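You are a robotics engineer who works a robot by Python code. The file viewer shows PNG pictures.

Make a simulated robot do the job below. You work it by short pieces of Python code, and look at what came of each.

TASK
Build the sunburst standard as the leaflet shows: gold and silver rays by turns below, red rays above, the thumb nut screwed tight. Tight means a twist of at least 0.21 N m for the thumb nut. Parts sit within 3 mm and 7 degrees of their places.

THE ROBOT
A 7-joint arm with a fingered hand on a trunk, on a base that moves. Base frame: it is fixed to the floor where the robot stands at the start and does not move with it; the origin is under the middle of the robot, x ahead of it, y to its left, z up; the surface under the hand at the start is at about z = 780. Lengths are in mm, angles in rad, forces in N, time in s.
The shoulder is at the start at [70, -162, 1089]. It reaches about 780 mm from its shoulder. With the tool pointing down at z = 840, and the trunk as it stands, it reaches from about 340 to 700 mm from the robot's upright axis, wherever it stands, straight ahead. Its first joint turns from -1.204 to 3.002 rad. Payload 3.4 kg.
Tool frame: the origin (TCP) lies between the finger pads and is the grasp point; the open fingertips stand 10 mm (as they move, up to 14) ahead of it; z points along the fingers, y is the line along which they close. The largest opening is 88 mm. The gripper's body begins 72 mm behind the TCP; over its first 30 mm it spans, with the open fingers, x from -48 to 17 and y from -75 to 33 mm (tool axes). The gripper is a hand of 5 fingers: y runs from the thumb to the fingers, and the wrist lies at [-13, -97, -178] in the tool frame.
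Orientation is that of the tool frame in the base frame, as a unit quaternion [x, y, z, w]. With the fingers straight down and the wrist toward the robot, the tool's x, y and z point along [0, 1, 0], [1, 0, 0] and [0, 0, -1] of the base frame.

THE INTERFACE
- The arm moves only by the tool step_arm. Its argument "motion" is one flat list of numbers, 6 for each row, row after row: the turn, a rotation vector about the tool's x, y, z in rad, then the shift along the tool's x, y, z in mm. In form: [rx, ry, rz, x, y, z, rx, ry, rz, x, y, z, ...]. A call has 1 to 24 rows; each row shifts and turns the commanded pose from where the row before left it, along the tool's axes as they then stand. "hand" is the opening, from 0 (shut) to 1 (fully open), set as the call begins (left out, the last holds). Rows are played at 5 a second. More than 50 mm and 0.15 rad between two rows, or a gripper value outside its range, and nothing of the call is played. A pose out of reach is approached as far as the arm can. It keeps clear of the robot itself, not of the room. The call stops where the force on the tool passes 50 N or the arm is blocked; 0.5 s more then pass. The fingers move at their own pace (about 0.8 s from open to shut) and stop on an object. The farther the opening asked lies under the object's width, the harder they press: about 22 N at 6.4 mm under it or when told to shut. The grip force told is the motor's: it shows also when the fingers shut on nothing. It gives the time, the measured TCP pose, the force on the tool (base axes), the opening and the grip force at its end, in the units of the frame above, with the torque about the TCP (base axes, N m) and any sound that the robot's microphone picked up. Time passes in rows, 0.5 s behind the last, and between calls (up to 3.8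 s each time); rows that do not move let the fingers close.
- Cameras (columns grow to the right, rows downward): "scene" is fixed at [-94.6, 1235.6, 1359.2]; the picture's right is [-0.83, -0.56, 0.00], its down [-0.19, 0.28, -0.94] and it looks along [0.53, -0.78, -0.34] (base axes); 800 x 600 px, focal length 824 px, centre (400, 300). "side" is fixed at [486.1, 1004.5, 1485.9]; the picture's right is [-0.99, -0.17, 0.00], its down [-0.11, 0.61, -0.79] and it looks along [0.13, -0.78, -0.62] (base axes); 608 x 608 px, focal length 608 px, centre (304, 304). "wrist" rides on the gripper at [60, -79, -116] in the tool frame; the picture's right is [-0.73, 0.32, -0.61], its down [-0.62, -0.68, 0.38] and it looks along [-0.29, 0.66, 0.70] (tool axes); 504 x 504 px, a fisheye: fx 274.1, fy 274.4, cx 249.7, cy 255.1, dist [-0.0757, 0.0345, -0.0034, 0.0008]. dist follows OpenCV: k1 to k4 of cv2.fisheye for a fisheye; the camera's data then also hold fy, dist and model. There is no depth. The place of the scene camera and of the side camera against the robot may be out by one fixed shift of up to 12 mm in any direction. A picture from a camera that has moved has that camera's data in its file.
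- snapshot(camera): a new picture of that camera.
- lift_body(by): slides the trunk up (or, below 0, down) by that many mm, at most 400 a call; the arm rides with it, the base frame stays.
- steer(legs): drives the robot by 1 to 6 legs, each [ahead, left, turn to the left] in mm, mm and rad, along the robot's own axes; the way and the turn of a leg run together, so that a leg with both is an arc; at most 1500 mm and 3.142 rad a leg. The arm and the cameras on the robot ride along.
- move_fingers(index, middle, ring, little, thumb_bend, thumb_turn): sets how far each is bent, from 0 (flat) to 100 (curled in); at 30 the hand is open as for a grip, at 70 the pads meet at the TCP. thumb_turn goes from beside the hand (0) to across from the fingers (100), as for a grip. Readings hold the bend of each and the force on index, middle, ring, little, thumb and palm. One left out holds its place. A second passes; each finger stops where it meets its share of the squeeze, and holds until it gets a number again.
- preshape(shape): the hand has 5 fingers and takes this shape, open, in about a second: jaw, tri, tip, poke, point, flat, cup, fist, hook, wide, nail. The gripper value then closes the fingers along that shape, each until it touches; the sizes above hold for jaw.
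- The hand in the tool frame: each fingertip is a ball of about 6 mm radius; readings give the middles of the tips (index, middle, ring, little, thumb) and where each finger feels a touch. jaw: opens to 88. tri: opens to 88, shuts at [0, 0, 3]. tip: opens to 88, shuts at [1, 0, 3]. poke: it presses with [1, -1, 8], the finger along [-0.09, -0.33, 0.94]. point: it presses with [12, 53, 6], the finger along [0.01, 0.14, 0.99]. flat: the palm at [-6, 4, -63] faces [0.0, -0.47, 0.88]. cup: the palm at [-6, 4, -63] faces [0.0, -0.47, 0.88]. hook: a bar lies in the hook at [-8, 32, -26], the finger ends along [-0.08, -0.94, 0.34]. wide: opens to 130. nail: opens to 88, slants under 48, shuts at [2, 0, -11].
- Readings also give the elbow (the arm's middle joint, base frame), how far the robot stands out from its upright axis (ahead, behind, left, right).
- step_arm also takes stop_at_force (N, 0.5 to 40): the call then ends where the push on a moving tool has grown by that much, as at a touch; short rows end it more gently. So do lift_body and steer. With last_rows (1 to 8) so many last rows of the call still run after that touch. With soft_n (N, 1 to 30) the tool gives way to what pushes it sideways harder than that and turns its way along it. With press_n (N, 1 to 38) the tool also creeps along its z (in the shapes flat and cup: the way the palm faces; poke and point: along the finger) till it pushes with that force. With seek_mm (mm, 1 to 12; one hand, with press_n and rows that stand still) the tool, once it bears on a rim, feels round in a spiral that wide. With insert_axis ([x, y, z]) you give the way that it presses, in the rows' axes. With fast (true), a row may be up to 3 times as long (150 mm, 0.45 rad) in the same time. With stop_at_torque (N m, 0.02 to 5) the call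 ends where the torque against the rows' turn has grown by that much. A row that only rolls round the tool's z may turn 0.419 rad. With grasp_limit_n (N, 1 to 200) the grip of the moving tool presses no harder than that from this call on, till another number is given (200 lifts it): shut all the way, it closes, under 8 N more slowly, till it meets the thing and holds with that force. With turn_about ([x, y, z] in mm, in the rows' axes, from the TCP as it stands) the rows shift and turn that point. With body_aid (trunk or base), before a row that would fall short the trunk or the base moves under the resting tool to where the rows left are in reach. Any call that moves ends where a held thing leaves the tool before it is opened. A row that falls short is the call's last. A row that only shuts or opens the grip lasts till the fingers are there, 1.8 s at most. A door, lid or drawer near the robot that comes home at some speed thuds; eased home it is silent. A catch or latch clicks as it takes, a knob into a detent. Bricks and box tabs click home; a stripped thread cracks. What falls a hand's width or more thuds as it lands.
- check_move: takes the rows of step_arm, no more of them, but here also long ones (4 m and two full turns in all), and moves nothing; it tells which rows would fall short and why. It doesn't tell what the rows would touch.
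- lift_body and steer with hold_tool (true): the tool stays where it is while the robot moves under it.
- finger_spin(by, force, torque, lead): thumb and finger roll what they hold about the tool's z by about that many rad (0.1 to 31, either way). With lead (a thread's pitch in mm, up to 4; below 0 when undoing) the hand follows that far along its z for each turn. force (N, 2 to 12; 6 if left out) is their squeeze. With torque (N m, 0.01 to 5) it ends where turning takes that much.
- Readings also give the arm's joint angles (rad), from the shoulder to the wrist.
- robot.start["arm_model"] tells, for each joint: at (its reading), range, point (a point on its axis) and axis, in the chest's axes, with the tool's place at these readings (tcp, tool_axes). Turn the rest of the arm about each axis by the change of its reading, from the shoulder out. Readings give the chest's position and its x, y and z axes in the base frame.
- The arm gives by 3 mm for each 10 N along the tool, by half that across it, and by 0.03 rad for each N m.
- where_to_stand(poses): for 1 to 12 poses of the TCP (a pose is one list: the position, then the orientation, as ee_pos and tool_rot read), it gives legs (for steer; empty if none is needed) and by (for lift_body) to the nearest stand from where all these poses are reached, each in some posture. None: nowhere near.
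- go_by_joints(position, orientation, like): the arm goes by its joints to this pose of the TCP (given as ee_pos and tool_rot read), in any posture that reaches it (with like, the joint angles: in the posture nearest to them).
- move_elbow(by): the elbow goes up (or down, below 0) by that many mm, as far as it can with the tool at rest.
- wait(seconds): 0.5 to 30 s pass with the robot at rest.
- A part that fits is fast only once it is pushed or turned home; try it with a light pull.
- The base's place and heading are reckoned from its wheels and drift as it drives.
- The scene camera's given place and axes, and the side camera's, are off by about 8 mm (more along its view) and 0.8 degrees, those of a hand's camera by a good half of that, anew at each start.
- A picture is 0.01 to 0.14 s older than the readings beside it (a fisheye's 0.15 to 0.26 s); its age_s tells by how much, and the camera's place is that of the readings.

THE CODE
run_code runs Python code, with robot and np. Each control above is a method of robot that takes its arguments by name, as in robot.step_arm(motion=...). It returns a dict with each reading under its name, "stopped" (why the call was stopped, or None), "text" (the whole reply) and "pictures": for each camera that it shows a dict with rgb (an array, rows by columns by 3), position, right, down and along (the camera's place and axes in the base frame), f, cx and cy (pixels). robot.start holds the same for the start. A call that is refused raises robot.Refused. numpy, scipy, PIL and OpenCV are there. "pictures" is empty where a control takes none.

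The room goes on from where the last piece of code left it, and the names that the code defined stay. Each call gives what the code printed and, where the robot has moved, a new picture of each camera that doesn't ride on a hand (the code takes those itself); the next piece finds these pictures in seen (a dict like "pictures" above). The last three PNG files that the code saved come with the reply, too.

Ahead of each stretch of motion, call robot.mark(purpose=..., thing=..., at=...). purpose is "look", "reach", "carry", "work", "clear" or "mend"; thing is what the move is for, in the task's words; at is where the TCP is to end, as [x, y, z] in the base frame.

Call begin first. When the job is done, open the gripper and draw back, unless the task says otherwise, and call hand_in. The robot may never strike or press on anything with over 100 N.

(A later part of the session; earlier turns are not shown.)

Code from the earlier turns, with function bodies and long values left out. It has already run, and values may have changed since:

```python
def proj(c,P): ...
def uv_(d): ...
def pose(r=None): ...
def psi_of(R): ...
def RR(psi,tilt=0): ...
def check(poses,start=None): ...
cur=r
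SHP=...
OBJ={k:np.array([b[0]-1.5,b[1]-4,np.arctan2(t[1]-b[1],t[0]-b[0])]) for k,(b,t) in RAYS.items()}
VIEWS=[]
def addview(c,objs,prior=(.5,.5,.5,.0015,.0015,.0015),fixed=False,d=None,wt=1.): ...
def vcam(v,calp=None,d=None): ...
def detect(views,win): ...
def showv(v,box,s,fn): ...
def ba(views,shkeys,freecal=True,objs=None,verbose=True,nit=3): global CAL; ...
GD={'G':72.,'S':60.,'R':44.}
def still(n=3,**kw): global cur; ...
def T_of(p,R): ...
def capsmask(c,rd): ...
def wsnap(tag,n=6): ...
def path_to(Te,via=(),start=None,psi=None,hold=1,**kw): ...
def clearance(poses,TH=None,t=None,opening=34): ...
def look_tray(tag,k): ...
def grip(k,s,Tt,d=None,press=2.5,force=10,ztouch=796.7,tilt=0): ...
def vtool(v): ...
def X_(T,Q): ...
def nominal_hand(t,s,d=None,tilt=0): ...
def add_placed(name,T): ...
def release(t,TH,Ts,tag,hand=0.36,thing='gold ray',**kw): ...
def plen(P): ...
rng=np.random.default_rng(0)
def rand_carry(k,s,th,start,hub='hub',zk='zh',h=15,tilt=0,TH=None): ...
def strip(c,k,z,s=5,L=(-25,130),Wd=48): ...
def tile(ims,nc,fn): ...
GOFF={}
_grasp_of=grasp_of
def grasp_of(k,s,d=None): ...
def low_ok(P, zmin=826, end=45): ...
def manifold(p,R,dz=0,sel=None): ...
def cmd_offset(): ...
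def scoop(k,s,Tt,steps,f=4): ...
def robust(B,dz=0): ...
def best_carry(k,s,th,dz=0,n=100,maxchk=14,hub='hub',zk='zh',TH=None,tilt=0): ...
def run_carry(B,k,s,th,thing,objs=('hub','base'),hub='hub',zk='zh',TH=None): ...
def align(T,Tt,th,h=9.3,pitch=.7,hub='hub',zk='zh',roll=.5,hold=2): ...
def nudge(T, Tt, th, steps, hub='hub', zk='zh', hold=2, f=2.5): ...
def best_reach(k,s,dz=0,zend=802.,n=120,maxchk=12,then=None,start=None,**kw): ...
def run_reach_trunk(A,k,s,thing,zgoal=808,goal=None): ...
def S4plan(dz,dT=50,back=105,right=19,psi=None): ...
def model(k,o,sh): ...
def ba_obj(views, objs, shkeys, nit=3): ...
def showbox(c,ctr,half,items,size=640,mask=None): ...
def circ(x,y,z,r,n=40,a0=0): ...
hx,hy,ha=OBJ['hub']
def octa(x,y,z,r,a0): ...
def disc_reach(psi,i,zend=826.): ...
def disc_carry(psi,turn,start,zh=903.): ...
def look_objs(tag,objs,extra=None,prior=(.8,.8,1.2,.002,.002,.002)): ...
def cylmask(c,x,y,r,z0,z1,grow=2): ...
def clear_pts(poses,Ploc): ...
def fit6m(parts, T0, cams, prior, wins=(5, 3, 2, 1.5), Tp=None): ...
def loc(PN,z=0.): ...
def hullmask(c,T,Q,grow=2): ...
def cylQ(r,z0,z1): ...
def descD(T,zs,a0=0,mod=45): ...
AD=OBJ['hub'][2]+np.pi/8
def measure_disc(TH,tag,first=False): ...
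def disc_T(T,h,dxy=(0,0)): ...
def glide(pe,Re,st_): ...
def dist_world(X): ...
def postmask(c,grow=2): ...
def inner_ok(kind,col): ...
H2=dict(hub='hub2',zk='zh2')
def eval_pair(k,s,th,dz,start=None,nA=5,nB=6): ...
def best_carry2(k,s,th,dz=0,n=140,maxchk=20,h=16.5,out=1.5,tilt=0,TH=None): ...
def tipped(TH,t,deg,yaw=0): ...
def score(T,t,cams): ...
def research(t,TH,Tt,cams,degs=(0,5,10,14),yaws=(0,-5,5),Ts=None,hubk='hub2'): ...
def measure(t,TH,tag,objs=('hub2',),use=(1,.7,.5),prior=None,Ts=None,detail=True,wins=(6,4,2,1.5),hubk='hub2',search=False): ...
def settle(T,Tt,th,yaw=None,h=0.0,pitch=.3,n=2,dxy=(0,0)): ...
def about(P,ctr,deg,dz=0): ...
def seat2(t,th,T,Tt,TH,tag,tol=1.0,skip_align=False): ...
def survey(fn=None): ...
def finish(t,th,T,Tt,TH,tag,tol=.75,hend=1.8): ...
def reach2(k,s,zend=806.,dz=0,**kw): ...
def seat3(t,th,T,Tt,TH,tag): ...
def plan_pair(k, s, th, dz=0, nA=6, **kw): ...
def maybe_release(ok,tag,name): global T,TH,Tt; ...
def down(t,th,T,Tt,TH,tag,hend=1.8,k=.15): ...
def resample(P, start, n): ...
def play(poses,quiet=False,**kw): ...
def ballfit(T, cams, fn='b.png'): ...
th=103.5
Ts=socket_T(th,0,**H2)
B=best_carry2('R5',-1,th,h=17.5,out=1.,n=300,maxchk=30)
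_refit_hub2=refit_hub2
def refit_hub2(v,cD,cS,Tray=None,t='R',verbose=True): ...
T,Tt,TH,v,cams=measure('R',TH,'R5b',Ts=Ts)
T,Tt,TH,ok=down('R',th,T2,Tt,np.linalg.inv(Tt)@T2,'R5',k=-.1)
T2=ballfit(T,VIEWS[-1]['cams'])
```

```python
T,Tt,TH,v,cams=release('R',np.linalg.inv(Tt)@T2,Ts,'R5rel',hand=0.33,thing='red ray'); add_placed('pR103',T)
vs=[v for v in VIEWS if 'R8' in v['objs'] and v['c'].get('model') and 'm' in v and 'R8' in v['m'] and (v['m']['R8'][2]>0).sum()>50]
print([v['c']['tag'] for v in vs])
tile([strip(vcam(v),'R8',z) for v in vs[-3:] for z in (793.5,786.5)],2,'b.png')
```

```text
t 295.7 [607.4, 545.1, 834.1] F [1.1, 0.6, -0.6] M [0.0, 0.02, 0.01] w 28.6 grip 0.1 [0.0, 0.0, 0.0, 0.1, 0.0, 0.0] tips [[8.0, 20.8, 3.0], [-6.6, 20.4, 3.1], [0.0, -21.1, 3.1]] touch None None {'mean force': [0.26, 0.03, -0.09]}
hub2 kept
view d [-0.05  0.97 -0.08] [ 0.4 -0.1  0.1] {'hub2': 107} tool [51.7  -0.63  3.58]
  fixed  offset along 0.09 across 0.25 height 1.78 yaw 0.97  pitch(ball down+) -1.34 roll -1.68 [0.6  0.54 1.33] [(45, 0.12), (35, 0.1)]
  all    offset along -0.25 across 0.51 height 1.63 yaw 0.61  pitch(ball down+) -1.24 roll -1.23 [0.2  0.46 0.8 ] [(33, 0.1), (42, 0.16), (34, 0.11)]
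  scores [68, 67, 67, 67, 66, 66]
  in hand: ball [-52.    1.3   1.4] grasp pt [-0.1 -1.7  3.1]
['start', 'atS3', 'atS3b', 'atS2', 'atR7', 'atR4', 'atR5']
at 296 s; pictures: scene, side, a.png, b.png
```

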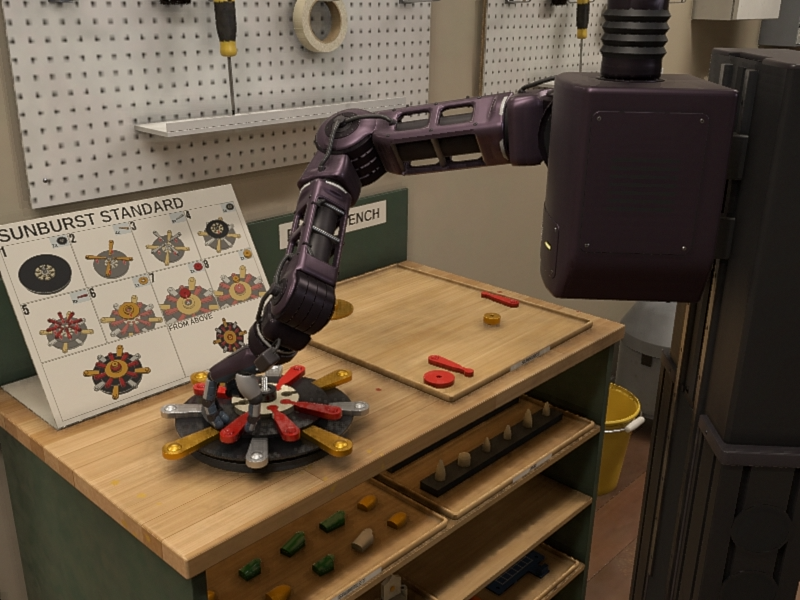

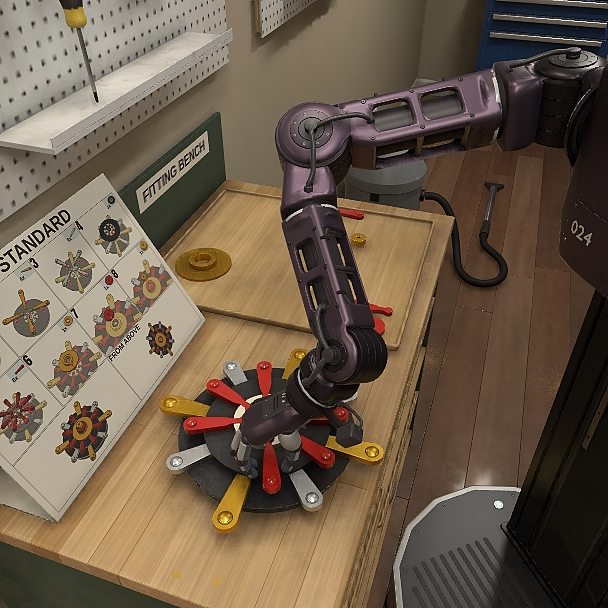

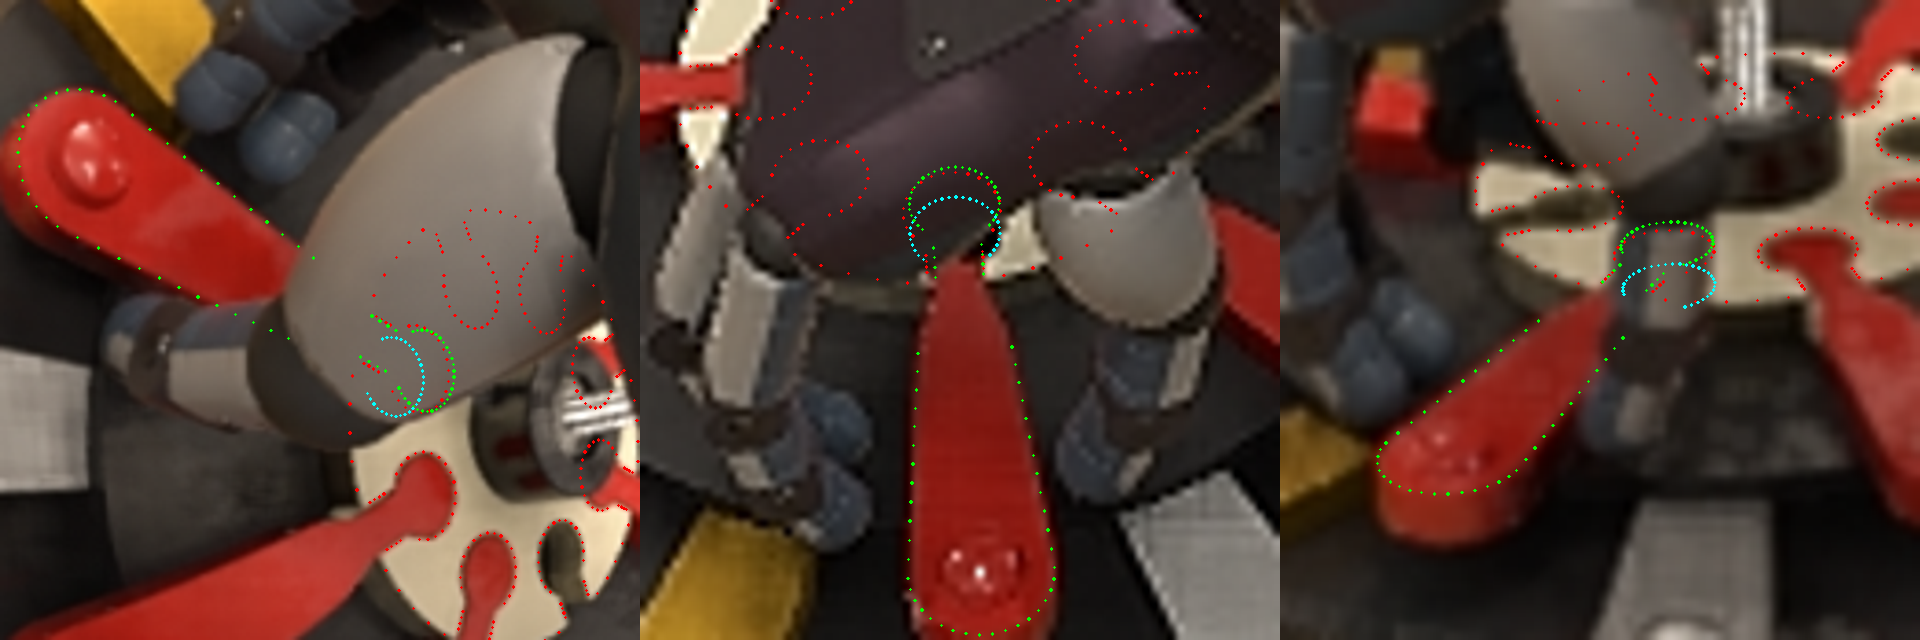

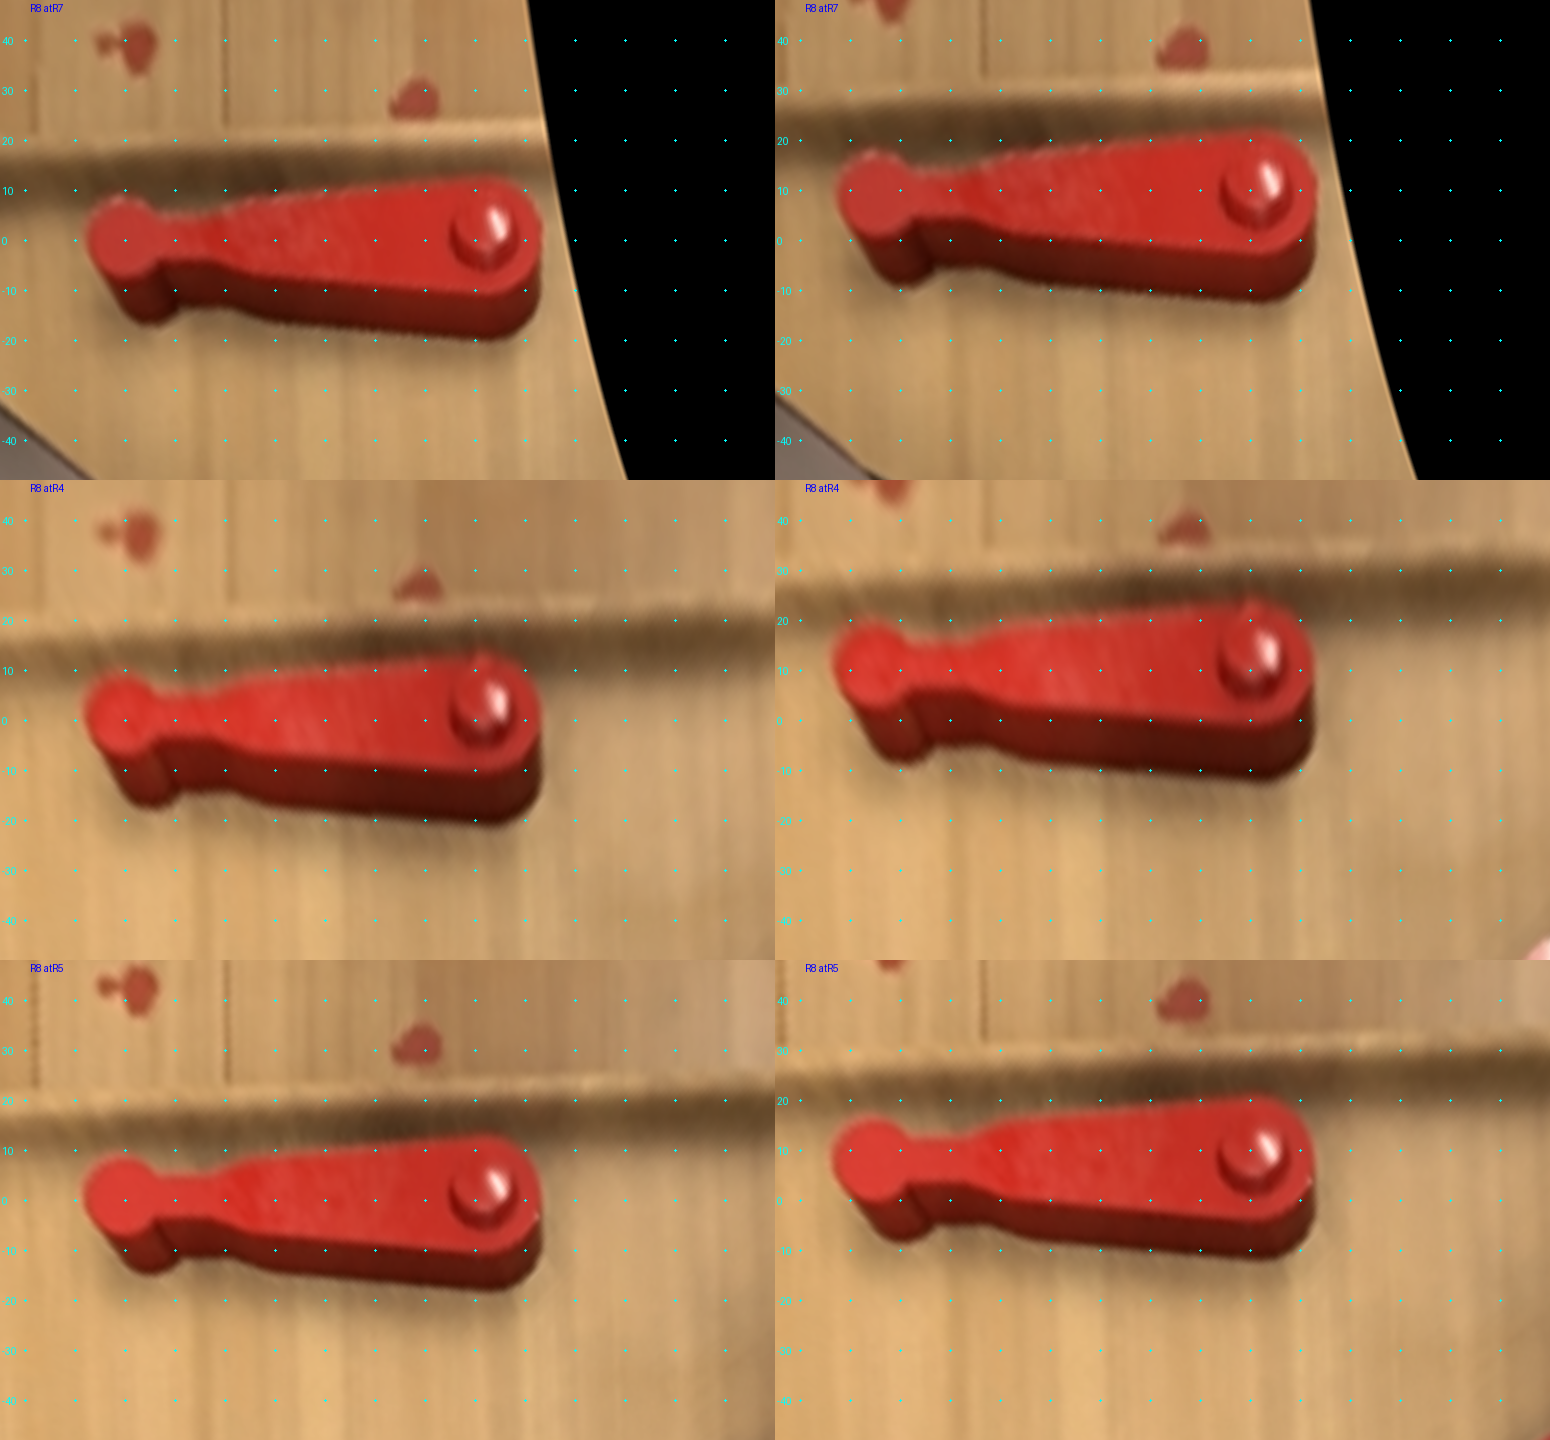

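```python
GD['R']=46; DZ=70
g0,a8=_grasp_of('R8',1); g8=g0-19*uv_(a8); print(g0,g8,a8)
p,R=pose(); st=(p+[0,0,8],R); C=[]
for i in range(150):
    via=[(p[0],p[1],rng.uniform(885,915),11),(rng.uniform(600,720),rng.uniform(330,420),rng.uniform(890,915),rng.uniform(0,15)),(rng.uniform(600,720),rng.uniform(0,150),rng.uniform(885,900),rng.uniform(-60,-20))]
    A=[st]+path_to(T_of(np.r_[g8,813+DZ],RR(a8)),via,st,psi=a8,hold=0)
    cl=clearance(A[1:])
    if min(cl.values())>=20: C.append((len(A)+plen(A)/100,A,cl,via))
C.sort(key=lambda x:x[0]); print(len(C))
for sc,A,cl,via in C[:25]:
    c_=robust(A); print(round(sc,1),np.round(via).tolist(),c_[:70])
    if not c_: break
Asub=[A[i] for i in np.linspace(0,len(A)-1,11).round().astype(int)]
gg=g0-16*uv_(a8); st2=(np.r_[gg,796.],RR(a8)); CB=[]
for j in range(100):
    B,via=rand_carry('R8',1,238.5,st2,h=17.5,**H2)
    if low_ok([st2]+B,end=60) and min(clearance(B[:-4],nominal_hand('R',1),'R',24).values())>=16: CB.append((len(B)+plen(B)/100,B,via))
CB.sort(key=lambda x:x[0])
for sc,B,via in CB[:12]:
    out=[]
    for dz in (-DZ-14,-DZ,-DZ+14):
        Q=Asub+[(q-[0,0,dz],Q_) for q,Q_ in [st2]+[B[i] for i in np.linspace(1,len(B)-1,11).round().astype(int)]+[(B[-1][0]-[0,0,18],B[-1][1])]]
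        out.append(check(Q)[:40])
    print(round(sc,1),np.round(via)[:,:4].tolist(),out)
```

```text
[ 571.63737915 -180.62946087] [ 573.67548042 -161.73908916] -96.15787965464409
115
28.5 [[607.0, 545.0, 911.0, 11.0], [623.0, 388.0, 892.0, 10.0], [613.0, 131.0, 898.0, -37.0]] +0 (row 11: joint 3, 6 at its end (1 is at the shoulder); short
28.5 [[607.0, 545.0, 886.0, 11.0], [655.0, 352.0, 913.0, 10.0], [665.0, 130.0, 890.0, -42.0]] 
24.9 [[573.0, -165.0, 845.0, -96.0], [614.0, 110.0, 873.0, -47.0], [572.0, 373.0, 879.0, -29.0]] ['row 21, 22, 23, 24 (row 21: joint 2, 6 a', 'row 21, 22, 23, 24 (row 21: joint 1, 2, ', 'row 21, 22, 23, 24 (row 21: joint 1, 2, ']
25.0 [[573.0, -165.0, 845.0, -96.0], [590.0, 108.0, 878.0, -45.0], [583.0, 391.0, 885.0, -29.0]] ['row 18, 21, 22, 23, 24 (row 18: joint 4,', 'row 21, 22, 23, 24 (row 21: joint 1, 2, ', 'row 21, 22, 23, 24 (row 21: joint 1, 2, ']
25.0 [[573.0, -165.0, 845.0, -96.0], [650.0, 121.0, 848.0, -61.0], [582.0, 390.0, 880.0, -29.0]] ['row 21, 22, 23, 24 (row 21: joint 2, 6 a', 'row 21, 22, 23, 24 (row 21: joint 1, 2, ', 'row 21, 22, 23, 24 (row 21: joint 1, 2 a']
25.0 [[573.0, -165.0, 845.0, -96.0], [568.0, 168.0, 860.0, -62.0], [581.0, 388.0, 912.0, -29.0]] ['row 21, 22, 23, 24 (row 21: joint 2, 6 a', 'row 21, 22, 23, 24 (row 21: joint 2, 6 a', 'row 21, 22, 23, 24 (row 21: joint 2, 6 a']
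25.1 [[573.0, -165.0, 845.0, -96.0], [634.0, 162.0, 858.0, -33.0], [624.0, 316.0, 889.0, -22.0], [570.0, 370.0, 868.0, -29.0]] ['row 21, 22, 23, 24 (row 21: joint 1, 2, ', 'row 21, 22, 23, 24 (row 21: joint 1, 2, ', 'row 21, 22, 23, 24 (row 21: joint 1, 2 a']
25.1 [[573.0, -165.0, 845.0, -96.0], [637.0, 77.0, 876.0, -59.0], [578.0, 383.0, 893.0, -29.0]] ['row 21, 22, 23, 24 (row 21: joint 2, 6 a', 'row 21, 22, 23, 24 (row 21: joint 1, 2, ', 'row 21, 22, 23, 24 (row 21: joint 1, 2, ']
25.9 [[573.0, -165.0, 845.0, -96.0], [592.0, 21.0, 848.0, -50.0], [583.0, 391.0, 887.0, -29.0]] ['row 21, 22, 23, 24 (row 21: joint 2, 6 a', 'row 21, 22, 23, 24 (row 21: joint 1, 2, ', 'row 21, 22, 23, 24 (row 21: joint 1, 2, ']
26.0 [[573.0, -165.0, 845.0, -96.0], [649.0, 128.0, 869.0, -29.0], [577.0, 382.0, 871.0, -29.0]] ['row 22, 23, 24 (row 22: joint 2, 6 at it', 'row 22, 23, 24 (row 22: joint 1, 2, 6 at', 'row 21, 22, 23, 24 (row 21: joint 1, 2 a']
26.1 [[573.0, -165.0, 845.0, -96.0], [614.0, 124.0, 847.0, -34.0], [569.0, 269.0, 914.0, -14.0], [574.0, 377.0, 876.0, -29.0]] ['row 19, 20, 21, 22, 23, 24 (row 19: join', 'row 19, 20, 21, 22, 23, 24 (row 19: join', 'row 19, 20, 21, 22, 23, 24 (row 19: join']
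26.1 [[573.0, -165.0, 845.0, -96.0], [620.0, 36.0, 862.0, -45.0], [540.0, 304.0, 862.0, -37.0], [569.0, 368.0, 890.0, -29.0]] ['row 19, 20, 21, 22, 23, 24 (row 19: join', 'row 19, 20, 21, 22, 23, 24 (row 19: join', 'row 19, 20, 21, 22, 23, 24 (row 19: join']
26.2 [[573.0, -165.0, 845.0, -96.0], [648.0, 32.0, 880.0, -58.0], [584.0, 246.0, 860.0, -11.0], [574.0, 377.0, 889.0, -29.0]] ['row 19, 20, 21, 22, 23, 24 (row 19: join', 'row 19, 21, 22, 23, 24 (row 19: joint 4 ', 'row 21, 22, 23, 24 (row 21: joint 1, 2, ']
26.2 [[573.0, -165.0, 845.0, -96.0], [579.0, 83.0, 877.0, -45.0], [605.0, 233.0, 912.0, -16.0], [581.0, 388.0, 901.0, -29.0]] ['row 18, 19, 20, 21, 22, 23, 24 (row 18: ', 'row 18, 19, 20, 21, 22, 23, 24 (row 18: ', 'row 19, 21, 22, 23, 24 (row 19: joint 4,']
at 296 s; pictures: scene, side
```

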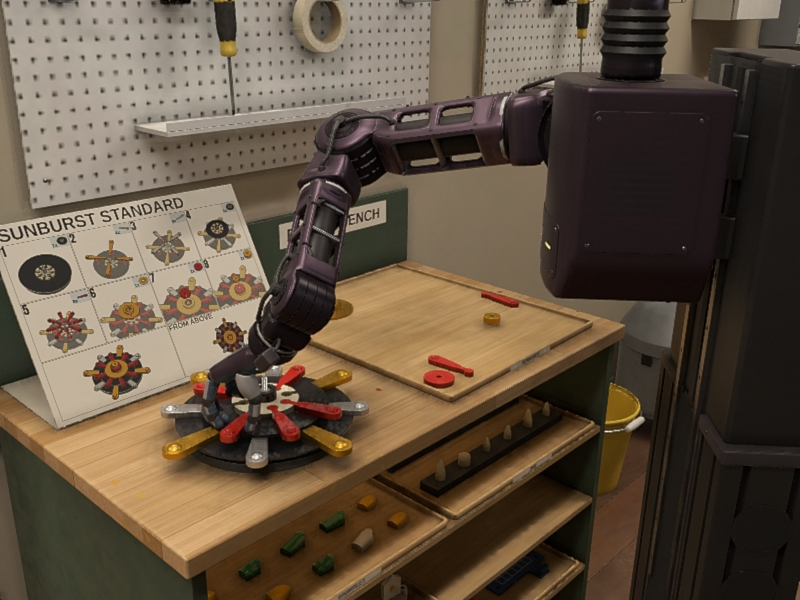

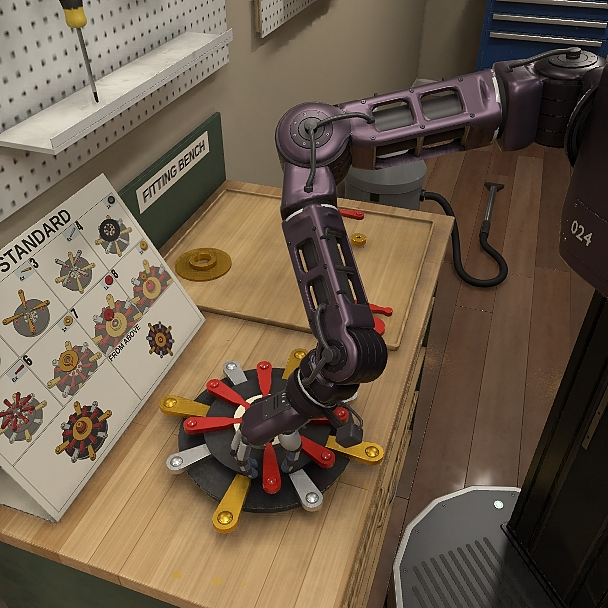

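```python
C=[]
for i in range(150):
    via=[(p[0],p[1],rng.uniform(885,915),11),(rng.uniform(600,720),rng.uniform(330,420),rng.uniform(890,915),rng.uniform(0,15)),(rng.uniform(600,720),rng.uniform(0,150),rng.uniform(860,890),rng.uniform(-60,-20)),(*g8,rng.uniform(845,860),a8)]
    A=[st]+path_to(T_of(np.r_[g8,813],RR(a8)),via,st,psi=a8,hold=0)
    cl=clearance(A[1:])
    if min(cl.values())>=20: C.append((len(A)+plen(A)/100,A,cl,via))
C.sort(key=lambda x:x[0]); print(len(C))
for sc,A,cl,via in C[:25]:
    c_=robust(A+[(np.r_[gg,796.],RR(a8))]); print(round(sc,1),np.round(via).tolist(),c_[:70])
    if not c_: break
Asub=[A[i] for i in np.linspace(0,len(A)-1,11).round().astype(int)]
for sc,B,via in CB[:16]:
    out=[]
    for dz in (-14,0,14,40):
        Q=Asub+[(q-[0,0,dz],Q_) for q,Q_ in [st2]+[B[i] for i in np.linspace(1,len(B)-1,11).round().astype(int)]+[(B[-1][0]-[0,0,18],B[-1][1])]]
        c_=check(Q); out.append(c_[c_.find('('):][:22])
    print(round(sc,1),np.round(via)[1:,:4].tolist(),out)
```

```text
125
28.6 [[607.0, 545.0, 896.0, 11.0], [617.0, 386.0, 904.0, 6.0], [637.0, 107.0, 885.0, -47.0], [574.0, -162.0, 855.0, -96.0]] -14 (row 11: joint 3, 6 at its end (1 is at the shoulder); short
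28.7 [[607.0, 545.0, 892.0, 11.0], [644.0, 392.0, 914.0, 3.0], [659.0, 134.0, 882.0, -36.0], [574.0, -162.0, 858.0, -96.0]] 
24.9 [[614.0, 110.0, 873.0, -47.0], [572.0, 373.0, 879.0, -29.0]] ['(row 20: joint 1, 7 at', '(row 17: joint 6 at it', '(row 18: joint 3, 6 at', '(row 19: joint 3, 6 at']
25.0 [[590.0, 108.0, 878.0, -45.0], [583.0, 391.0, 885.0, -29.0]] ['(row 20: joint 1, 7 at', '(row 17: joint 6 at it', '(row 17: joint 6 at it', '(row 18: joint 3, 6 at']
25.0 [[650.0, 121.0, 848.0, -61.0], [582.0, 390.0, 880.0, -29.0]] ['(row 17: joint 6 at it', '(row 19: joint 3, 6 at', '', '']
25.0 [[568.0, 168.0, 860.0, -62.0], [581.0, 388.0, 912.0, -29.0]] ['(row 18: joint 1, 6, 7', '(row 18: joint 1, 6, 7', '(row 17: joint 6 at it', '(row 17: joint 3, 6 at']
25.1 [[634.0, 162.0, 858.0, -33.0], [624.0, 316.0, 889.0, -22.0], [570.0, 370.0, 868.0, -29.0]] ['', '', '', '']
25.1 [[637.0, 77.0, 876.0, -59.0], [578.0, 383.0, 893.0, -29.0]] ['(row 20: joint 1, 2, 7', '(row 17: joint 6 at it', '(row 18: joint 3, 6 at', '(row 19: joint 3, 6 at']
25.9 [[592.0, 21.0, 848.0, -50.0], [583.0, 391.0, 887.0, -29.0]] ['(row 18: joint 6 at it', '(row 18: joint 6 at it', '(row 18: joint 3, 6 at', '(row 19: joint 3, 6 at']
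26.0 [[649.0, 128.0, 869.0, -29.0], [577.0, 382.0, 871.0, -29.0]] ['(row 20: joint 3, 6 at', '(row 20: joint 3, 6 at', '', '']
26.1 [[614.0, 124.0, 847.0, -34.0], [569.0, 269.0, 914.0, -14.0], [574.0, 377.0, 876.0, -29.0]] ['(row 19: joint 3, 6 at', '(row 19: joint 3, 6 at', '(row 19: joint 3, 6 at', '(row 19: joint 3, 6 at']
26.1 [[620.0, 36.0, 862.0, -45.0], [540.0, 304.0, 862.0, -37.0], [569.0, 368.0, 890.0, -29.0]] ['(row 18: joint 6 at it', '(row 18: joint 6 at it', '(row 18: joint 3, 6 at', '(row 19: joint 3, 6 at']
26.2 [[648.0, 32.0, 880.0, -58.0], [584.0, 246.0, 860.0, -11.0], [574.0, 377.0, 889.0, -29.0]] ['(row 20: joint 3, 6 at', '(row 20: joint 3, 6 at', '(row 20: joint 3, 6 at', '(row 20: joint 3, 6 at']
26.2 [[579.0, 83.0, 877.0, -45.0], [605.0, 233.0, 912.0, -16.0], [581.0, 388.0, 901.0, -29.0]] ['(row 21: joint 1, 2 at', '(row 18: joint 6 at it', '(row 19: joint 3, 6 at', '(row 20: joint 3, 6 at']
26.2 [[649.0, 157.0, 859.0, -66.0], [589.0, 326.0, 891.0, -19.0], [584.0, 392.0, 890.0, -29.0]] ['(row 20: joint 1, 2 at', '(row 17: joint 6 at it', '(row 19: joint 3, 6 at', '']
26.2 [[635.0, 148.0, 875.0, -56.0], [637.0, 322.0, 895.0, -36.0], [570.0, 369.0, 876.0, -29.0]] ['(row 20: joint 1, 2 at', '(row 17: joint 6 at it', '(row 17: joint 3, 6 at', '']
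26.2 [[616.0, -15.0, 872.0, -59.0], [570.0, 290.0, 850.0, -15.0], [578.0, 383.0, 907.0, -29.0]] ['(row 18: joint 6 at it', '(row 19: joint 3, 6 at', '(row 19: joint 3, 6 at', '(row 20: joint 3, 6 at']
26.2 [[710.0, 168.0, 865.0, -31.0], [572.0, 373.0, 874.0, -29.0]] ['', '', '', '']
at 296 s; pictures: scene, side
```

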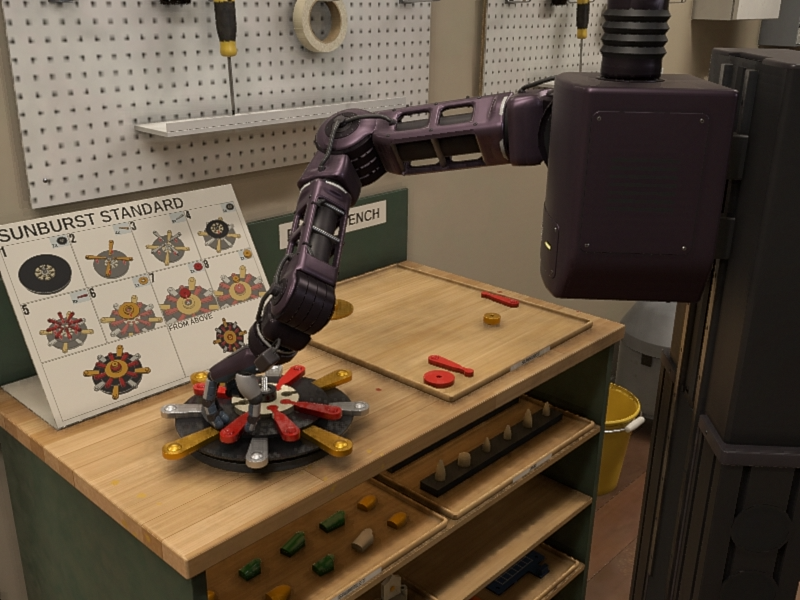

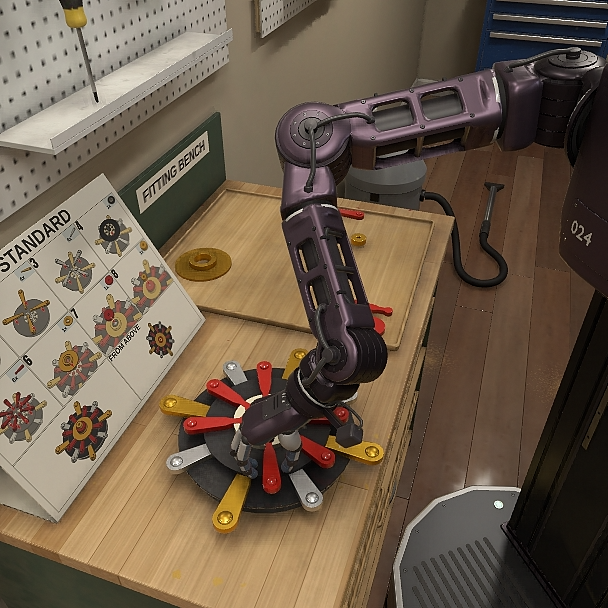

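```python
print(clearance([pose()]+A),np.array([[*q,psi_of(Q)] for q,Q in A]).round(0)[:6])
robot.mark(purpose='reach',thing='red ray at the right rim',at=[float(g8[0]),float(g8[1]),804.])
r=play(A+[A[-1]]); assert not r['stopped'] and not r.get('short')
v,Tt=look_tray('atR8','R8'); print(Tt[:3,3].round(1),g8.round(1),psi_of(Tt[:3,:3])); survey()
tile([strip(vcam(v),'R8',794)],1,'b.png')
```

```text
{'post': 26, 'leaflet': 136, 'wall': 230} [[607. 545. 842.  11.]
 [608. 541. 863.  11.]
 [615. 512. 891.   9.]
 [625. 473. 902.   7.]
 [633. 433. 906.   4.]
 [640. 391. 907.   0.]]
t 300.9 pos [ 574.3 -159.9  812.1] psi -95.73 err [ 0.6  1.8 -0.9] [ 0.33 -0.25  0.43] F [-0.5, -0.9, 0.9] w 28.6 q [ 1.35  1.7  -2.36  1.41  1.02 -0.91  2.37] zc 1218.1 stopped: None
view d [ 0.33 -0.61  0.21] [-0.5 -0.4  0.1] {'R8': 44}
[ 574.7 -160.6  812.3] [ 573.7 -161.7] -95.7046139200509
hub2 dx -0.19 dy -0.40 yaw 0.57 [212, 193]
pR103 offset along -0.10 across 0.08 height 0.44 yaw 1.00 [(79, 0.17), (68, 0.21)]
pR13 offset along 0.05 across -0.33 height 0.61 yaw 0.03 [(78, 0.15), (58, 0.26)]
pR148 offset along -0.07 across 0.25 height 0.35 yaw 1.11 [(77, 0.1), (68, 0.22)]
pR193 offset along -0.07 across 0.31 height 0.28 yaw -0.60 [(77, 0.18), (66, 0.2)]
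pR283 offset along -0.06 across -0.38 height 0.54 yaw -0.30 [(56, 0.09), (46, 0.15)]
pR328 offset along 0.04 across -0.39 height 0.81 yaw 1.63 [(72, 0.16), (38, 0.16)]
at 301 s; pictures: scene, side, a.png, b.png
```

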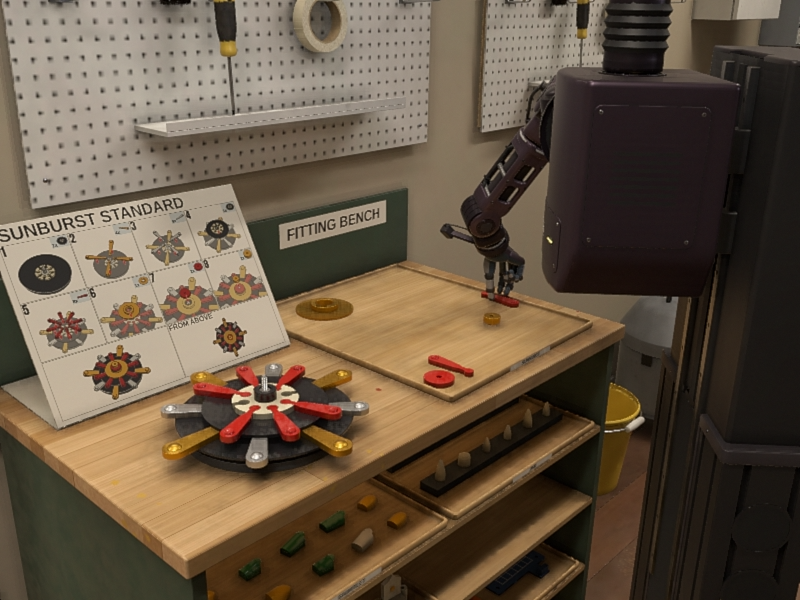

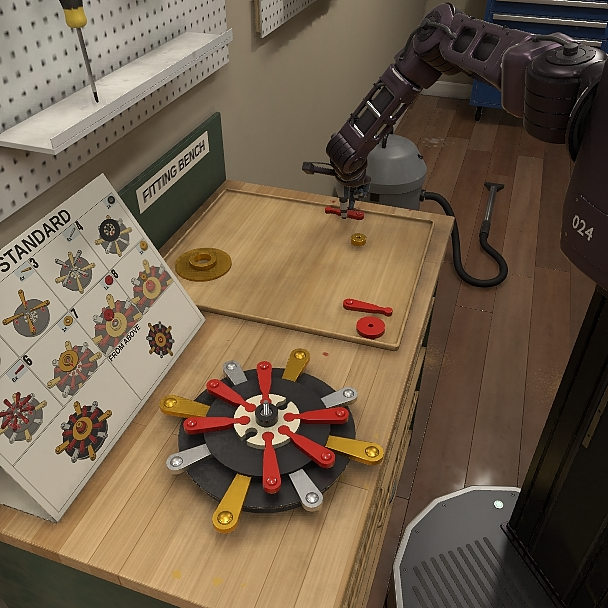

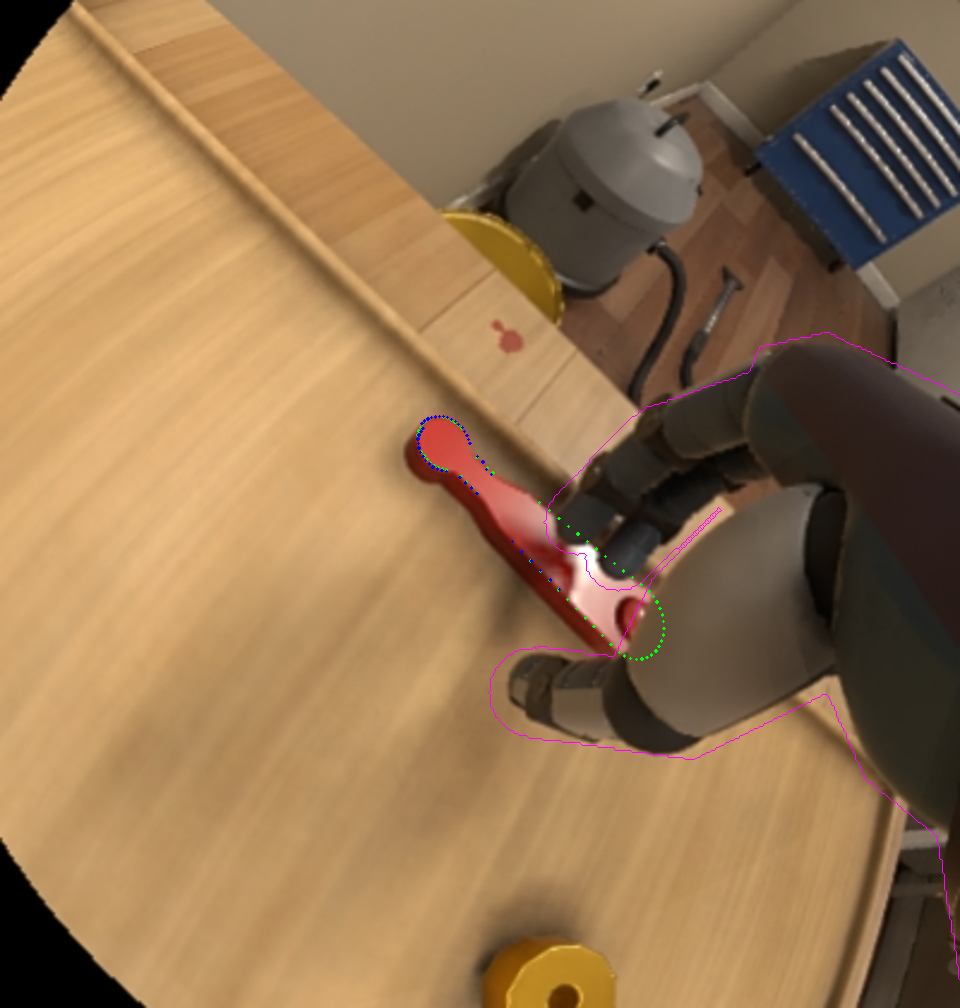

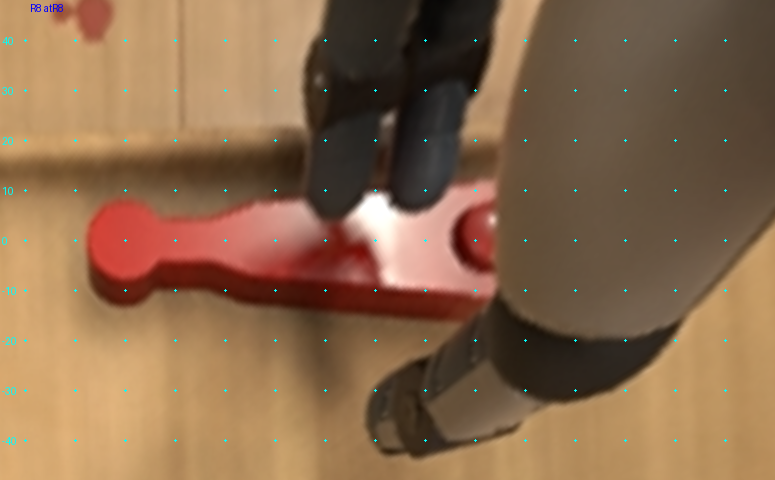

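```python
p,R=pose(); dl=np.r_[g8,805.0]-Tt[:3,3]
r=play([(p+dl*[1,1,.65],R),(p+dl,R)],quiet=True)
r=still(2,press_n=3.)
p,R=pose(); Dv=np.r_[-20*uv_(a8),0]
robot.mark(purpose='work',thing='red ray: slide it off the rim',at=[float(x_) for x_ in p+Dv])
r=play([(p+Dv*f,R) for f in (.2,.55,.85,1,1)],press_n=3.); print(r['finger forces'],r.get('touch'))
def moved(k,guess,tag):
    OBJ[k+'o']=OBJ[k].copy()
    for v in VIEWS:
        if k in v['objs']:
            v['objs']=[k+'o' if j==k else j for j in v['objs']]
            if 'm' in v and k in v['m']: v['m'][k+'o']=v['m'].pop(k)
    OBJ[k]=np.array(guess,float); c=wsnap(tag); v=addview(c,[k],prior=(.3,.3,.3,.001,.001,.001))
    for win in (9,6,4,2,1.5): detect([v],win); ba([v],[],False,objs=[k],verbose=False,nit=2)
    print(OBJ[k][:2].round(2),np.degrees(OBJ[k][2]).round(2),int((v['m'][k][2]>0).sum())); showv(v,np.array((0,60,400,480)),2.4,'a.png'); return v
o=OBJ['R8']; v=moved('R8',[*(o[:2]+Dv[:2]*.9),o[2]],'dragR8'); tile([strip(vcam(v),'R8',794)],1,'b.png')
```

```text
t 302.2 [575.1, -160.9, 805.7] F [0.2, -0.7, 2.0] M [-0.06, 0.02, -0.02] w 28.6 grip 0.0 [0.5, 1.6, 0.1, 0.0, 0.0, 0.0] tips [[7.4, 20.3, 2.8], [-8.0, 20.0, 2.5], [0.0, -21.1, 3.1]] touch [[10.0, 21.1, 9.8], [-8.9, 19.1, 9.1], None, None, None] None {'mean force': [-0.29, -0.36, 1.87]}
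t 303.6 pos [ 576.1 -141.2  805.2] psi -95.62 err [-1.1 -0.2 -0.5] [-0.   -0.    0.11] F [0.6, -0.9, 3.6] w 28.7 q [ 1.34  1.67 -2.37  1.45  0.99 -0.93  2.44] zc 1218.2 stopped: None
[3.7, 0.0, 0.1, 0.0, 0.1, 0.0] [[9.3, 22.1, 9.6], None, None, None, None]
[ 617.21 -177.37] 167.93 39
at 304 s; pictures: scene, side, a.png, b.png
```

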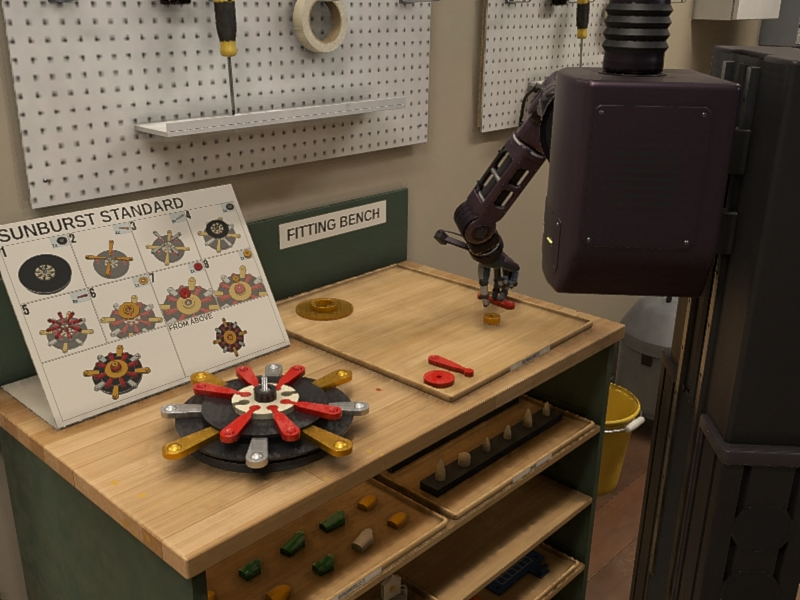

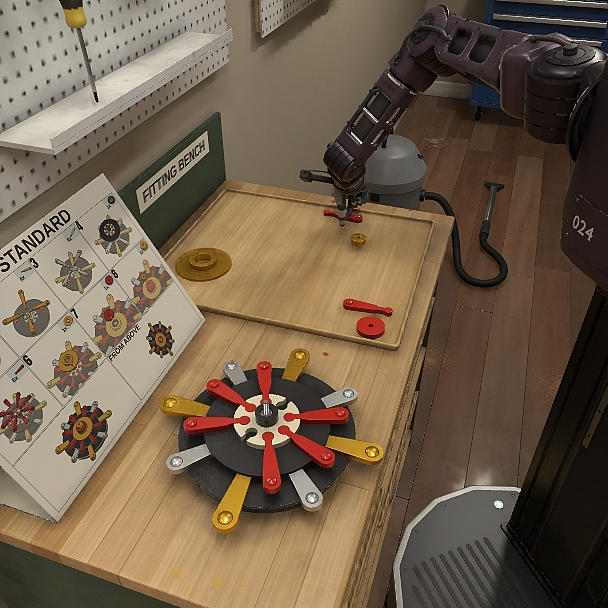

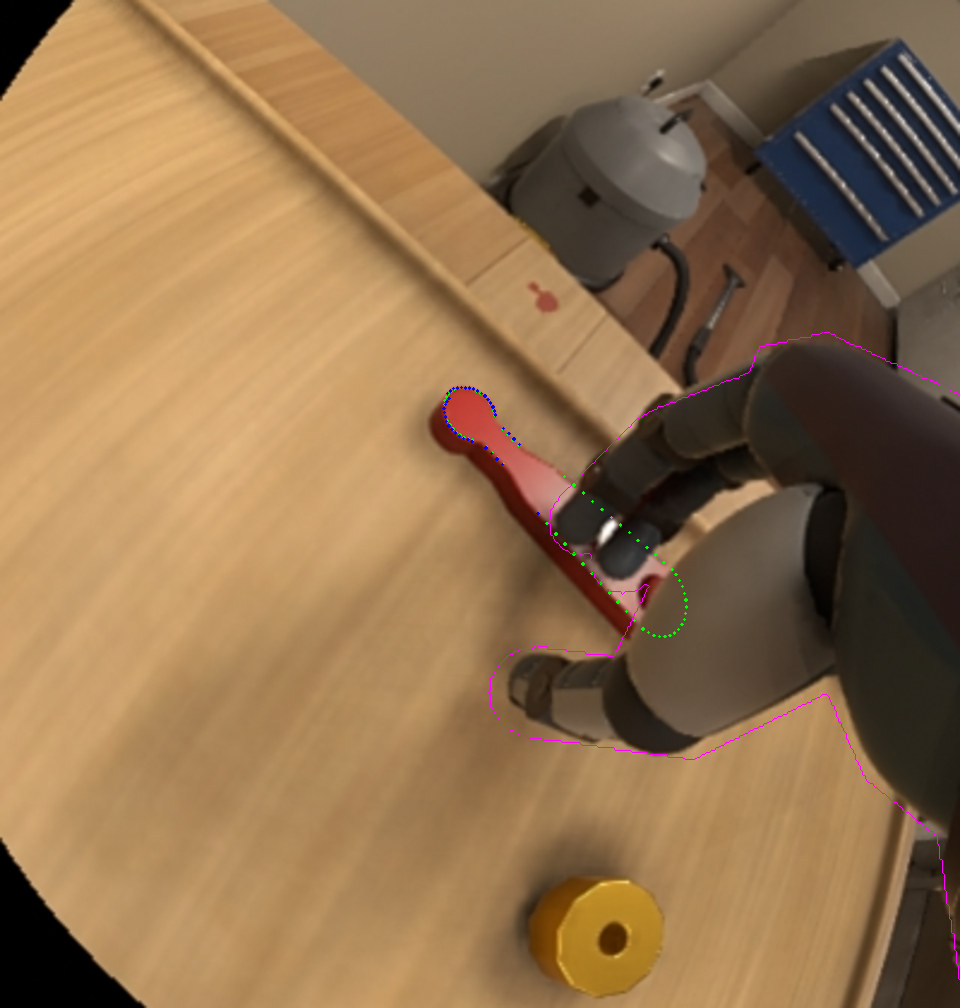

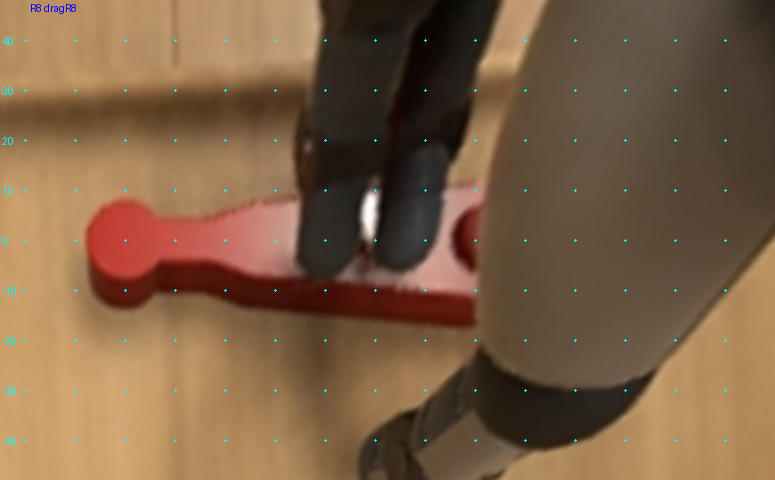

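```python
GOFF['R8']=-1.8; gg,a=grasp_of('R8',1); Tt=vtool(v); p,R=pose(); o_=p-Tt[:3,3]; q0=Tt[:2,3]
robot.mark(purpose='reach',thing='red ray',at=[float(gg[0]),float(gg[1]),796.])
Rn=RR(a)@Tt[:3,:3].T@R
P=[(o_+np.r_[q0,809.],R),(o_+np.r_[q0+(gg-q0)*.5,810.],Rn),(o_+np.r_[gg,809.],Rn),(o_+np.r_[gg,804.5],Rn),(o_+np.r_[gg,804.5],Rn)]
r=play(P)
v,Tt=look_tray('atR8b','R8'); print(Tt[:3,3].round(1),gg.round(1)); tile([strip(vcam(v),'R8',794)],1,'b.png')
assert np.linalg.norm(Tt[:2,3]-gg)<3
r=grip('R8',1,Tt,ztouch=795.4)
```

```text
t 305.1 pos [ 574.1 -166.1  801.5] psi -97.22 err [ 1.7 -0.1 -3.1] [-0.19  0.25 -0.2 ] F [-0.1, -0.2, -0.2] w 29.5 q [ 1.21  1.63 -2.32  1.34  1.09 -0.84  2.4 ] zc 1220.2 stopped: None
view d [-1.47 -0.51  0.14] [-0.2  1.2 -0.6] {'R8': 44}
[ 572.5 -166.6  801.7] [ 572.4 -166. ]
t 306.8 [572.6, -165.6, 796.0] F [0.4, 0.3, 1.9] M [-0.02, 0.0, 0.01] w 29.5 grip 0.1 [0.1, 0.0, 0.0, 0.1, 0.9, 0.0] tips [[7.6, 20.6, 3.9], [-8.0, 20.0, 2.5], [0.0, -21.1, 3.1]] touch [None, None, None, None, [2.9, -24.5, 10.6]] None {'mean force': [-0.24, 0.1, -0.11]}
t 308.6 [573.2, -165.4, 796.1] F [0.6, -0.2, 3.1] M [-0.02, -0.01, 0.03] w 13.6 grip 9.8 [6.3, 4.8, 0.0, 0.0, 10.1, 0.0] tips [[8.4, 11.7, 2.7], [-7.9, 12.2, 3.1], [0.1, -13.4, 2.1]] touch [[6.6, 10.3, 4.8], [-8.1, 8.4, 2.7], None, None, [0.0, -10.2, 3.2]] None {'mean force': [0.47, -0.16, 1.62]}
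at 309 s; pictures: scene, side, a.png, b.png
```

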